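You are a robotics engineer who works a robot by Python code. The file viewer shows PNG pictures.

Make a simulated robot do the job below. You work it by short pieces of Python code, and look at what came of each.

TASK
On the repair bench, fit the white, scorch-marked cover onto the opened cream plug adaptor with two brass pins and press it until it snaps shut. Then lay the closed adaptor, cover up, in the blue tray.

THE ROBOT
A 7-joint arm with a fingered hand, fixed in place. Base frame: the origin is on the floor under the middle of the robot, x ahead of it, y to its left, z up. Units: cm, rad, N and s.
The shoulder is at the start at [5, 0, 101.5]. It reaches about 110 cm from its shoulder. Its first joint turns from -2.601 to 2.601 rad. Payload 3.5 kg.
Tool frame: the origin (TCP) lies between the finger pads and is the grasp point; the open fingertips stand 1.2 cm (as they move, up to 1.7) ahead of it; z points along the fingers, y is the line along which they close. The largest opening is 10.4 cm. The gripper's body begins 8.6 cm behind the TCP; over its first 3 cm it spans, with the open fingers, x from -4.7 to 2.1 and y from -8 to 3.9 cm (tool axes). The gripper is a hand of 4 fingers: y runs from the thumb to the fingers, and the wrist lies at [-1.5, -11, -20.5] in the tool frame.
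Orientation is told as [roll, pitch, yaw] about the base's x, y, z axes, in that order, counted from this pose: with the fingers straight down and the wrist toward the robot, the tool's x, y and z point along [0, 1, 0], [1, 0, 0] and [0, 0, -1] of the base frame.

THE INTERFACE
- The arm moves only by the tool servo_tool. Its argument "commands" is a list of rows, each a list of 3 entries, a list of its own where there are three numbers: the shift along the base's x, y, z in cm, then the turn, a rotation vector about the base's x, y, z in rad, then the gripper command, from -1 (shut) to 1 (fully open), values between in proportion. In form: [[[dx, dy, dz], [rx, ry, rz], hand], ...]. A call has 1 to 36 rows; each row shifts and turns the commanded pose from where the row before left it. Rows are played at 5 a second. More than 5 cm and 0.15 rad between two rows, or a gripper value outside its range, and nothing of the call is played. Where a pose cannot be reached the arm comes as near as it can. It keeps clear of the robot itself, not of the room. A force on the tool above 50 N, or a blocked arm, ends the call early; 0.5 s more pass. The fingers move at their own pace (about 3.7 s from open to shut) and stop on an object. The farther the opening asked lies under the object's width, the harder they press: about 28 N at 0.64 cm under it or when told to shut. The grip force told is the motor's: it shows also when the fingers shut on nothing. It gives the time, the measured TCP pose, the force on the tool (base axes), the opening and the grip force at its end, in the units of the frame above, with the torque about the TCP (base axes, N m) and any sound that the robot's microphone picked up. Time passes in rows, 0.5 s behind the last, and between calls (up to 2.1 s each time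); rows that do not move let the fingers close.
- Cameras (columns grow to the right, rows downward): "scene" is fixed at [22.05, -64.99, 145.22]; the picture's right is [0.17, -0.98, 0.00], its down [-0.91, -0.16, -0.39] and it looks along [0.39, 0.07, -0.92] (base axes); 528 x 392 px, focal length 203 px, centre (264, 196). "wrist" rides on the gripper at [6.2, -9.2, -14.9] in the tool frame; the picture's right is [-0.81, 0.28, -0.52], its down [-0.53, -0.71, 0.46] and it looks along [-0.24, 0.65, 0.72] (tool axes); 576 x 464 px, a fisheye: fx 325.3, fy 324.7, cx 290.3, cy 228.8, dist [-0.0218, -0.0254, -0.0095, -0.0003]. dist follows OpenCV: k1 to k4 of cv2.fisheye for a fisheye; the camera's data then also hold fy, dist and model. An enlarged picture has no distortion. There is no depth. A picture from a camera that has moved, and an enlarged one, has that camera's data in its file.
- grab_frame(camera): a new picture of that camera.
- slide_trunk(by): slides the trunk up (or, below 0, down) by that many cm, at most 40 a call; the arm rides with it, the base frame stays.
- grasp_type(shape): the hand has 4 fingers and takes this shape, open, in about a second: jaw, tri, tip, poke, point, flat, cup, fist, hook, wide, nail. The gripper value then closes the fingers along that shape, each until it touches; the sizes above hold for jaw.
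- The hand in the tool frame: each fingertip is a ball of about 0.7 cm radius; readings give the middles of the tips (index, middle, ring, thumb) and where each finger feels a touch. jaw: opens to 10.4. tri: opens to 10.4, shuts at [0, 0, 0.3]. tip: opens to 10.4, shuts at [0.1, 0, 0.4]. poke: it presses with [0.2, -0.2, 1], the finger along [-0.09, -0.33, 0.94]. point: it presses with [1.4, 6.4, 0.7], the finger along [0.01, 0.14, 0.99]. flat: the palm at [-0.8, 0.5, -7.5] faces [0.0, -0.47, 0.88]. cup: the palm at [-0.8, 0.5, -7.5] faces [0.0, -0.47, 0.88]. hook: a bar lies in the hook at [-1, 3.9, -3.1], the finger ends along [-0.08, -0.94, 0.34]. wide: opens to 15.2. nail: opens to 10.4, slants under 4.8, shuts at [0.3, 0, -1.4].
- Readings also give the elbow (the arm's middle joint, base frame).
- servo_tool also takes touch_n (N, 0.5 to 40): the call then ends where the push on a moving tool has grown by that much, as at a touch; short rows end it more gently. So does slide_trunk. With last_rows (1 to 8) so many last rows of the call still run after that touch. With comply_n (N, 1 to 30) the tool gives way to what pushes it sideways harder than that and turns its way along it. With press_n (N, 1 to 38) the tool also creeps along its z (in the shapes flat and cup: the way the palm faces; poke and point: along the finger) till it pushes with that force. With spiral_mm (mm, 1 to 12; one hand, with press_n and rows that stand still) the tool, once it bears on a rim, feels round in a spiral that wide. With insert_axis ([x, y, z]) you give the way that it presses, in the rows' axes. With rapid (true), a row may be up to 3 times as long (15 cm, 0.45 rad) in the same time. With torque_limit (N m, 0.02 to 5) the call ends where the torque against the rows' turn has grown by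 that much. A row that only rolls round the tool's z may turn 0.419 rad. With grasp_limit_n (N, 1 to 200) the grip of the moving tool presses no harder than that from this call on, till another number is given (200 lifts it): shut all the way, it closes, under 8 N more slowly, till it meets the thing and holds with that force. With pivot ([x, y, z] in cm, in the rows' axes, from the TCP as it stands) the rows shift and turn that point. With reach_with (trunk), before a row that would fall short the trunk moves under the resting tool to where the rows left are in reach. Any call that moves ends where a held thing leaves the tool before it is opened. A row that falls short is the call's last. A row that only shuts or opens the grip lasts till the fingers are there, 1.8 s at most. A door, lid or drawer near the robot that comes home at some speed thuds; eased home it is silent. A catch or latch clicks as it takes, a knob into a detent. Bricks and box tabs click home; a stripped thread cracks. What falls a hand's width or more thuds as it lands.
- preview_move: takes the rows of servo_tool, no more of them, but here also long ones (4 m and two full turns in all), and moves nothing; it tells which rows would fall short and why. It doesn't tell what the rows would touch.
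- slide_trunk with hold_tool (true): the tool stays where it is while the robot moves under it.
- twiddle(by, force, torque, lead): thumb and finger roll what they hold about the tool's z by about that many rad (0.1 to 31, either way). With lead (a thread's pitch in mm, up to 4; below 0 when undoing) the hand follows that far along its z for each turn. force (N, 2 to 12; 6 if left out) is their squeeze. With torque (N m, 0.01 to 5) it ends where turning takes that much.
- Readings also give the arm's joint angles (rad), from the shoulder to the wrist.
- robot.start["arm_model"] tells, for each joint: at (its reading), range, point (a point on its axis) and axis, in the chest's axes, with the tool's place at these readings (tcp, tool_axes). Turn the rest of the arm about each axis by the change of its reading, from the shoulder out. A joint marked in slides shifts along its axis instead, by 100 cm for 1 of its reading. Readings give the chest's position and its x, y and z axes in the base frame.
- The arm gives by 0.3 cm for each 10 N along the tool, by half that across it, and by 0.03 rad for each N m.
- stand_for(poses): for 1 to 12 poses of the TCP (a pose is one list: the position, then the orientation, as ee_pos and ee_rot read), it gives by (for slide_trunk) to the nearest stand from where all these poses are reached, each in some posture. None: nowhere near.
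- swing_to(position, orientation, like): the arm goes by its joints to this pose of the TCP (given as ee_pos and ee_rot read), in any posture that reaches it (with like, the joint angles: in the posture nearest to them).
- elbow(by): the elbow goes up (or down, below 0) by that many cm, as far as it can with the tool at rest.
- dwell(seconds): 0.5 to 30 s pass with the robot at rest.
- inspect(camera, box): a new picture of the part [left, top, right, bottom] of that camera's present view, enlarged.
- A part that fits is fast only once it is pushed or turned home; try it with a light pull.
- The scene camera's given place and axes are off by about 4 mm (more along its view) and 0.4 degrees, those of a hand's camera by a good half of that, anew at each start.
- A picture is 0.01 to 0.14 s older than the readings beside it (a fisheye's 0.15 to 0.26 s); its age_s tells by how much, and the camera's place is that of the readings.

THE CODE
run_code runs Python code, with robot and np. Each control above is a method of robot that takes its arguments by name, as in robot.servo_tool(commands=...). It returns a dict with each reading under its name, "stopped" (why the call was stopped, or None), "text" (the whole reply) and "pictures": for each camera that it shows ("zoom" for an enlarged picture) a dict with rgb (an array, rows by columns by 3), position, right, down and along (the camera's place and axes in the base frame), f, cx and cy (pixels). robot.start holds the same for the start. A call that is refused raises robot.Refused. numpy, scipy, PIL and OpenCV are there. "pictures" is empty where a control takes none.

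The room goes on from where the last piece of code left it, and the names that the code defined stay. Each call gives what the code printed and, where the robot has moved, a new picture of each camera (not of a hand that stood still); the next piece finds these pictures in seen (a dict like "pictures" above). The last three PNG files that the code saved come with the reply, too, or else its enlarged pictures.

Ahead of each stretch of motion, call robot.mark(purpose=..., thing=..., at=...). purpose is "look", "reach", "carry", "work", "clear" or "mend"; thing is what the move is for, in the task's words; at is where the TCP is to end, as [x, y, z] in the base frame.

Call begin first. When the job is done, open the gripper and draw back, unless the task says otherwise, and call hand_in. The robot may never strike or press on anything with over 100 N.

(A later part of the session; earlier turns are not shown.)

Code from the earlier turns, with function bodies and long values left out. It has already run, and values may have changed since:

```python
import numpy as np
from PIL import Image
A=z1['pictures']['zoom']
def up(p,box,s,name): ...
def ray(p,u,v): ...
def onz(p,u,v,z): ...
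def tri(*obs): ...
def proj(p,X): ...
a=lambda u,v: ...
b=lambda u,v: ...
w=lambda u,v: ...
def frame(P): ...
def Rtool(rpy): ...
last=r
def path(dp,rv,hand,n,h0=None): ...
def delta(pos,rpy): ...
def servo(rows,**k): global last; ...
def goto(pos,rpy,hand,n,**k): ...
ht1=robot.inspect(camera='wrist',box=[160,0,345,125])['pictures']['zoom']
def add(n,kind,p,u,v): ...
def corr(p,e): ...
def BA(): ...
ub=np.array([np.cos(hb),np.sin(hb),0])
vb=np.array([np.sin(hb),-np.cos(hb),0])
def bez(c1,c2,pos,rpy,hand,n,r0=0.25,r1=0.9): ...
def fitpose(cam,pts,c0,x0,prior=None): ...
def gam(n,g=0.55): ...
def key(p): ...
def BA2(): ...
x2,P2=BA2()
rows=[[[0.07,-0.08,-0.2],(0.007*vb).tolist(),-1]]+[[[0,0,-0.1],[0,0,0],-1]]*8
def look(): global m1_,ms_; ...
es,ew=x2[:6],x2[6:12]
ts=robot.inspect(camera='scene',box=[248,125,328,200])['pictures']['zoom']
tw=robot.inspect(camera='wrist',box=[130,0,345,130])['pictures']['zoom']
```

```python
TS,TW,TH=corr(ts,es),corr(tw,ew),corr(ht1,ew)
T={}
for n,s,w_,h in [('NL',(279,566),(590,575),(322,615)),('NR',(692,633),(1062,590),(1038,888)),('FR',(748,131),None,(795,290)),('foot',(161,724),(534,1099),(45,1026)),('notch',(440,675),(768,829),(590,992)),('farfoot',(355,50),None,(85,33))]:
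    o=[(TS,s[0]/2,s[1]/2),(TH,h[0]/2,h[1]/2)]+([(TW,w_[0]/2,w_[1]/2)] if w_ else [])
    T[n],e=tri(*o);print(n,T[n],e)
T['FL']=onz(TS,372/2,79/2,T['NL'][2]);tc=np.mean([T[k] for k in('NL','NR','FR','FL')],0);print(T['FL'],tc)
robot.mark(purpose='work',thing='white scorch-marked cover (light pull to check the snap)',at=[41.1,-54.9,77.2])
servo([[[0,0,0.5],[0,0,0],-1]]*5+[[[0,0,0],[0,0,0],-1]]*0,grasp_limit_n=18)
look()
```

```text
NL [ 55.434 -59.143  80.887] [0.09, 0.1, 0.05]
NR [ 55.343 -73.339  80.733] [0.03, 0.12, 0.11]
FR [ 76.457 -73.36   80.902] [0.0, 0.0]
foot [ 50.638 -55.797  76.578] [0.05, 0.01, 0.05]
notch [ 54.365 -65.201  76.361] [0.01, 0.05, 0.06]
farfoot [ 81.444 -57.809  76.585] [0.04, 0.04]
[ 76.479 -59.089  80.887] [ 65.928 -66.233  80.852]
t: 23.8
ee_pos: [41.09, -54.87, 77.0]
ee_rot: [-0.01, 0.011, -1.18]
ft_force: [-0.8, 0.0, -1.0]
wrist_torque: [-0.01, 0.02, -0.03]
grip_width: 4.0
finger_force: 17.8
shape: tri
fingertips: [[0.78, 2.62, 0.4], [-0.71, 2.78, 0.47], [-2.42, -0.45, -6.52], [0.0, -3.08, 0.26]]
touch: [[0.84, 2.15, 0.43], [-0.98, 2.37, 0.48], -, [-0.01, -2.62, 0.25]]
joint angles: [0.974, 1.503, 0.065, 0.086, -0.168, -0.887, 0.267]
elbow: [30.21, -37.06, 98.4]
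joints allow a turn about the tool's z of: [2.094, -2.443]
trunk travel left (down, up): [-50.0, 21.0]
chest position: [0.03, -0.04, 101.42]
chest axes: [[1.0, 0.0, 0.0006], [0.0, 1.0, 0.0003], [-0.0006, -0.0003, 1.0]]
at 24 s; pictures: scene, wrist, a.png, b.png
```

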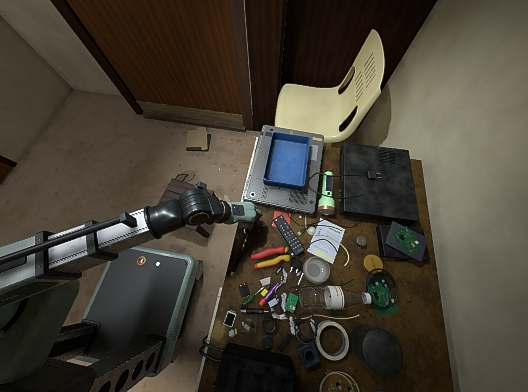

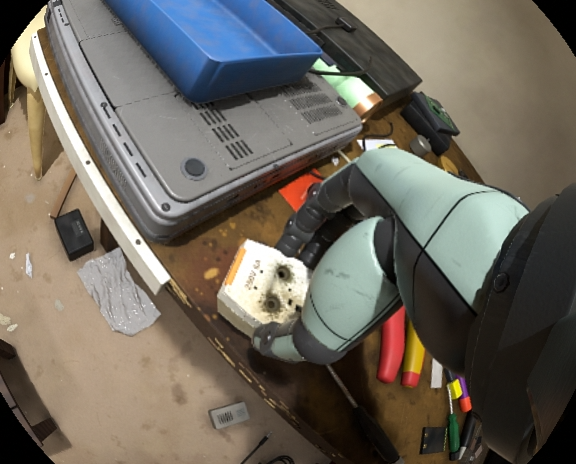

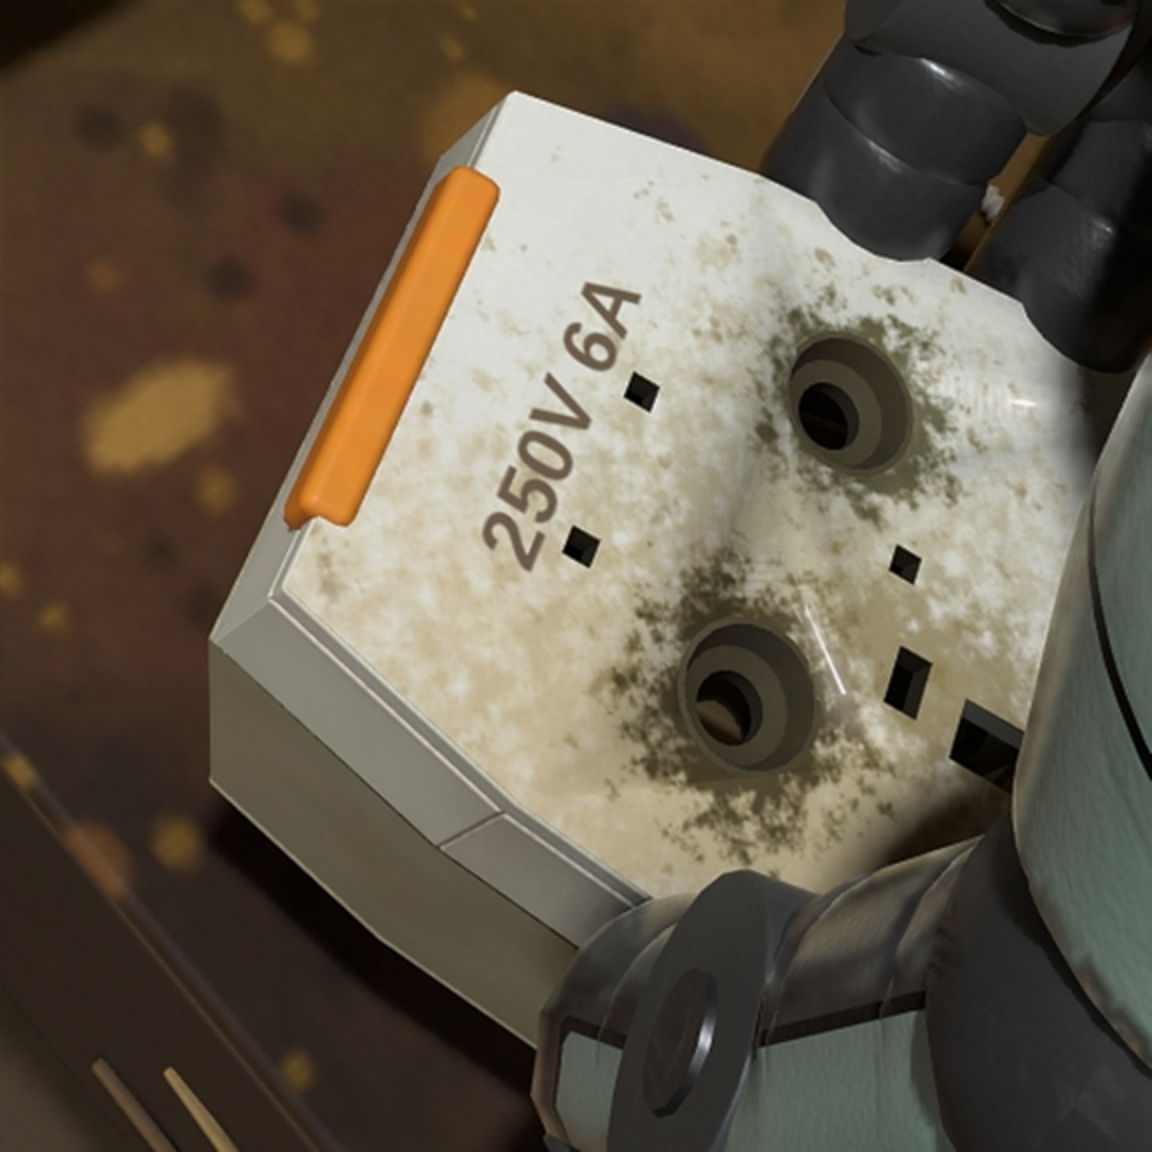

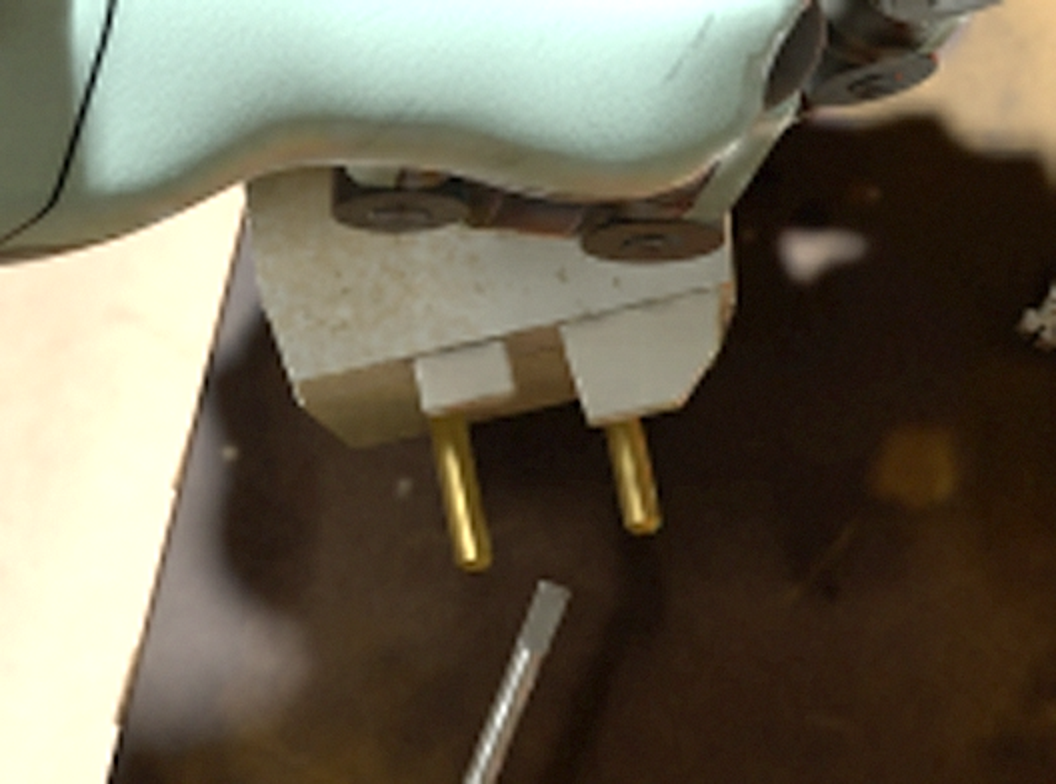

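```python
tgt=[66.0,-66.0,81.3]
rows=bez([1,-0.5,19],[-1.5,0.7,11],tgt,[-0.008,0.008,-1.18],-1,22)
pts=np.array(last['ee_pos'])+np.cumsum([r[0] for r in rows],axis=0)
# clearance of the adaptor's bottom over the rim and the laptop
foot=[uu*ub+vv*vb for uu in np.linspace(-5,3.6,12) for vv in np.linspace(-2.6,2.6,7)]
worst=99
for p in pts:
    for f in foot:
        x,y,_=p+f;zb=p[2]-3.55
        if 54.3<x<77.5 and -74.5<y<-58 and not(56.3<x<75.5 and -72.5<y<-60): worst=min(worst,zb-80.9)
        elif 47<x<55 and y<-51.5: worst=min(worst,zb-76.6)
print('clearance',worst,pts[:,2].max())
pv=robot.preview_move(commands=rows+[[[0,0,-1.6],[0,0,0],-1]]);print(pv['text'])
if worst>1.5 and 'every row' in pv['text']:
    robot.mark(purpose='carry',thing='closed adaptor',at=[66.0,-66.0,80.15])
    servo(rows)
    if not last['stopped']:
        servo([[[0,0,-0.25],[0,0,0],-1]]*2+[[[0,0,-0.12],[0,0,0],-1]]*11,touch_n=3)
    zz=robot.inspect(camera='wrist',box=[160,190,360,390])
```

```text
clearance 4.013322389707753 90.4
every row is in reach
fingertips at the last pose, as now bent (base frame): [[67.8, -68.1, 79.3], [66.3, -68.9, 79.3], [63.6, -66.6, 86.4], [64.8, -63.1, 79.5]]
t: 28.8
ee_pos: [65.91, -65.96, 81.26]
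ee_rot: [-0.003, 0.006, -1.18]
ft_force: [-0.2, -0.9, -1.9]
wrist_torque: [0.01, 0.0, 0.01]
grip_width: 3.92
finger_force: 18.3
shape: tri
fingertips: [[0.91, 2.62, 0.53], [-0.97, 2.97, 0.44], [-2.42, -0.45, -6.52], [0.07, -3.01, 0.28]]
touch: [[0.85, 2.17, 0.42], [-0.87, 2.36, 0.42], -, [0.02, -2.63, 0.29]]
joint angles: [0.794, 1.578, 0.187, 0.204, -0.276, -0.991, 0.466]
elbow: [53.44, -49.07, 101.98]
joints allow a turn about the tool's z of: [1.047, -1.396]
trunk travel left (down, up): [-50.0, 21.0]
chest position: [0.07, -0.06, 101.42]
chest axes: [[1.0, 0.0, 0.0003], [0.0, 1.0, 0.0005], [-0.0003, -0.0005, 1.0]]
t: 31.1
ee_pos: [65.98, -66.08, 80.44]
ee_rot: [-0.003, 0.006, -1.18]
ft_force: [0.5, 1.0, 1.0]
wrist_torque: [-0.02, 0.01, 0.04]
grip_width: 3.99
finger_force: 17.6
shape: tri
fingertips: [[0.91, 2.62, 0.53], [-0.97, 2.97, 0.44], [-2.42, -0.45, -6.52], [0.0, -2.97, 0.28]]
touch: [[0.8, 2.13, 0.41], [-0.8, 2.45, 0.35], -, [0.04, -2.67, 0.24]]
joint angles: [0.794, 1.567, 0.187, 0.206, -0.278, -0.981, 0.471]
elbow: [53.52, -49.56, 101.2]
joints allow a turn about the tool's z of: [1.047, -1.396]
trunk travel left (down, up): [-50.0, 21.0]
chest position: [0.06, -0.05, 101.41]
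chest axes: [[1.0, 0.0, 0.0004], [0.0, 1.0, 0.0004], [-0.0004, -0.0004, 1.0]]
stopped in row 9: the force on the tool changed by as much as was asked; the commanded pose now lies on the row's line, as far along as the tool got
at 31 s; pictures: scene, wrist, 071_zoom.png
```

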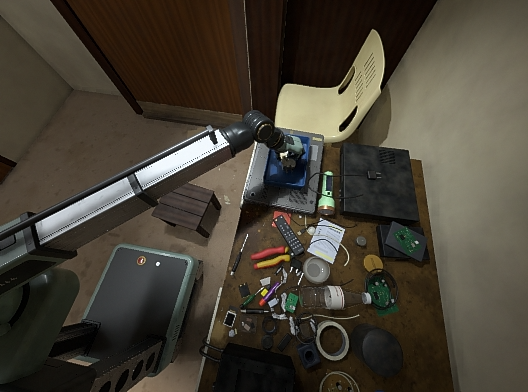

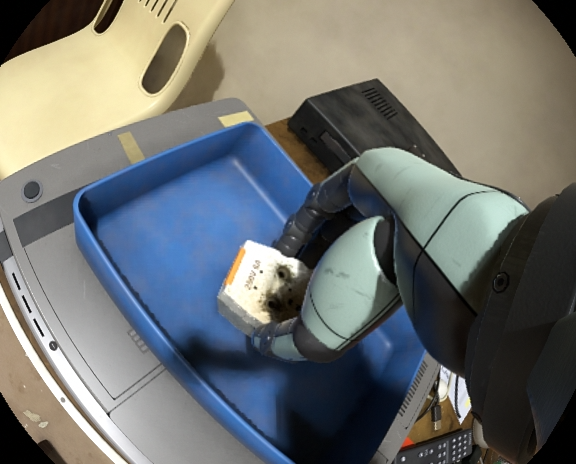

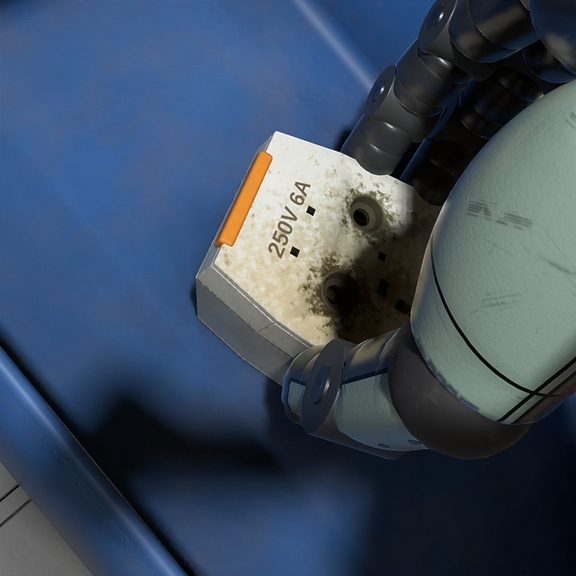

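```python
end=[60.5,-59.5,95.0]
robot.mark(purpose='clear',thing='closed adaptor',at=end)
rows=[[[0,0,0],[0,0,0],0.35]]*2+bez([0,0,9],[2,-2.4,-2],end,last['ee_rot'],[0.35]*4+[1]*7,11)
servo(rows[:1])
if last['grip_width']>6: servo(rows[2:])
f1=robot.inspect(camera='scene',box=[262,135,312,190])['pictures']['zoom']
f2=robot.inspect(camera='scene',box=[225,195,313,261])['pictures']['zoom']
up(f1,(64,0,464,392),2,'a.png');Image.fromarray(np.hstack([A['rgb'],f2['rgb']])).save('b.png')
```

```text
t: 32.5
ee_pos: [65.92, -66.0, 80.29]
ee_rot: [-0.003, 0.006, -1.18]
ft_force: [0.4, 0.5, 0.0]
mean force: [0.17, -0.22, 0.63]
wrist_torque: [-0.03, 0.01, 0.01]
grip_width: 7.22
finger_force: 0.0
shape: tri
fingertips: [[0.89, 4.22, 0.38], [-0.96, 4.23, 0.42], [-2.49, -0.69, -5.59], [-0.01, -4.25, 0.34]]
joint angles: [0.794, 1.566, 0.187, 0.204, -0.278, -0.979, 0.471]
elbow: [53.52, -49.01, 101.09]
joints allow a turn about the tool's z of: [1.047, -1.396]
trunk travel left (down, up): [-50.0, 21.0]
chest position: [0.07, -0.06, 101.42]
chest axes: [[1.0, 0.0, 0.0003], [0.0, 1.0, 0.0005], [-0.0003, -0.0005, 1.0]]
t: 35.1
ee_pos: [60.62, -59.49, 95.03]
ee_rot: [-0.002, 0.004, -1.18]
ft_force: [-0.3, -0.1, 0.6]
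wrist_torque: [-0.02, -0.02, -0.02]
grip_width: 9.65
finger_force: 0.1
shape: tri
fingertips: [[0.95, 5.87, 0.4], [-0.91, 5.85, 0.44], [-2.49, -0.69, -5.59], [0.01, -5.98, 0.09]]
joint angles: [0.784, 1.77, 0.152, 0.169, -0.255, -1.178, 0.422]
elbow: [48.02, -42.64, 113.7]
joints allow a turn about the tool's z of: [1.571, -1.571]
trunk travel left (down, up): [-50.0, 21.0]
chest position: [0.06, -0.04, 101.42]
chest axes: [[1.0, 0.0, 0.0004], [0.0, 1.0, 0.0003], [-0.0004, -0.0003, 1.0]]
at 35 s; pictures: scene, wrist, a.png, b.png
```

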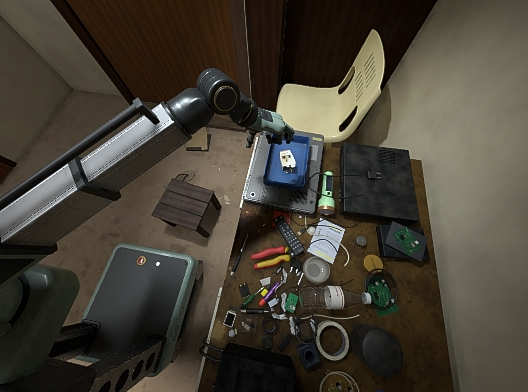

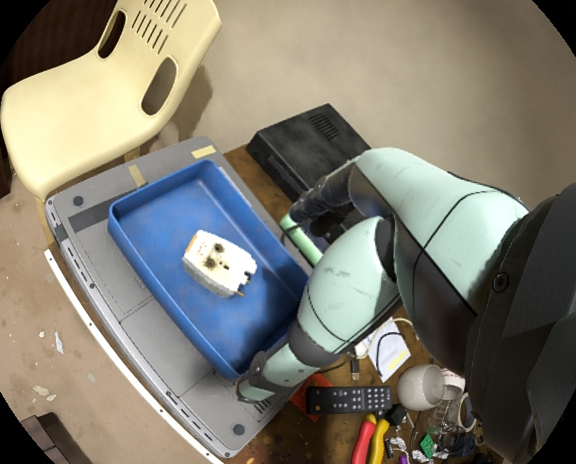

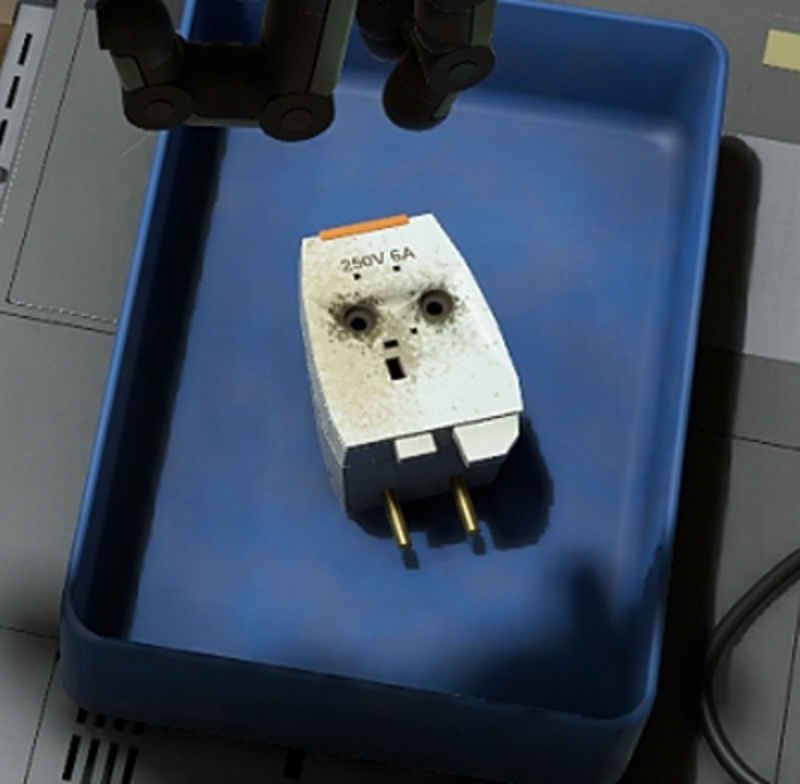

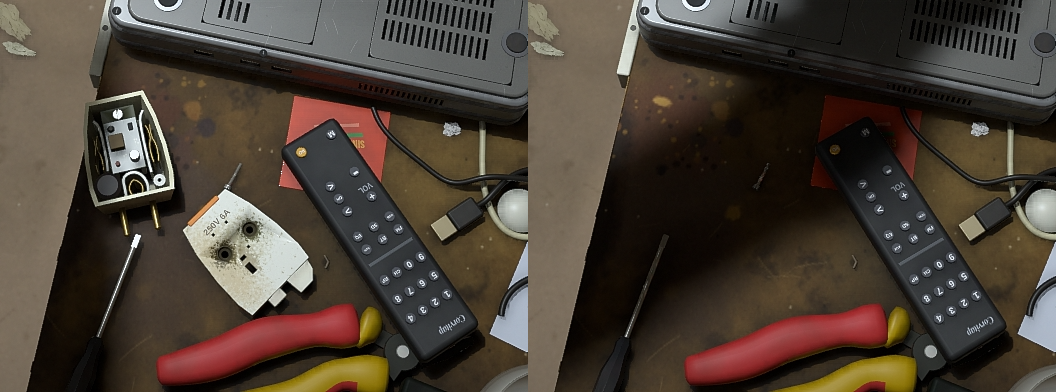

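Request:
hand_in()

```text
Handed in.
```

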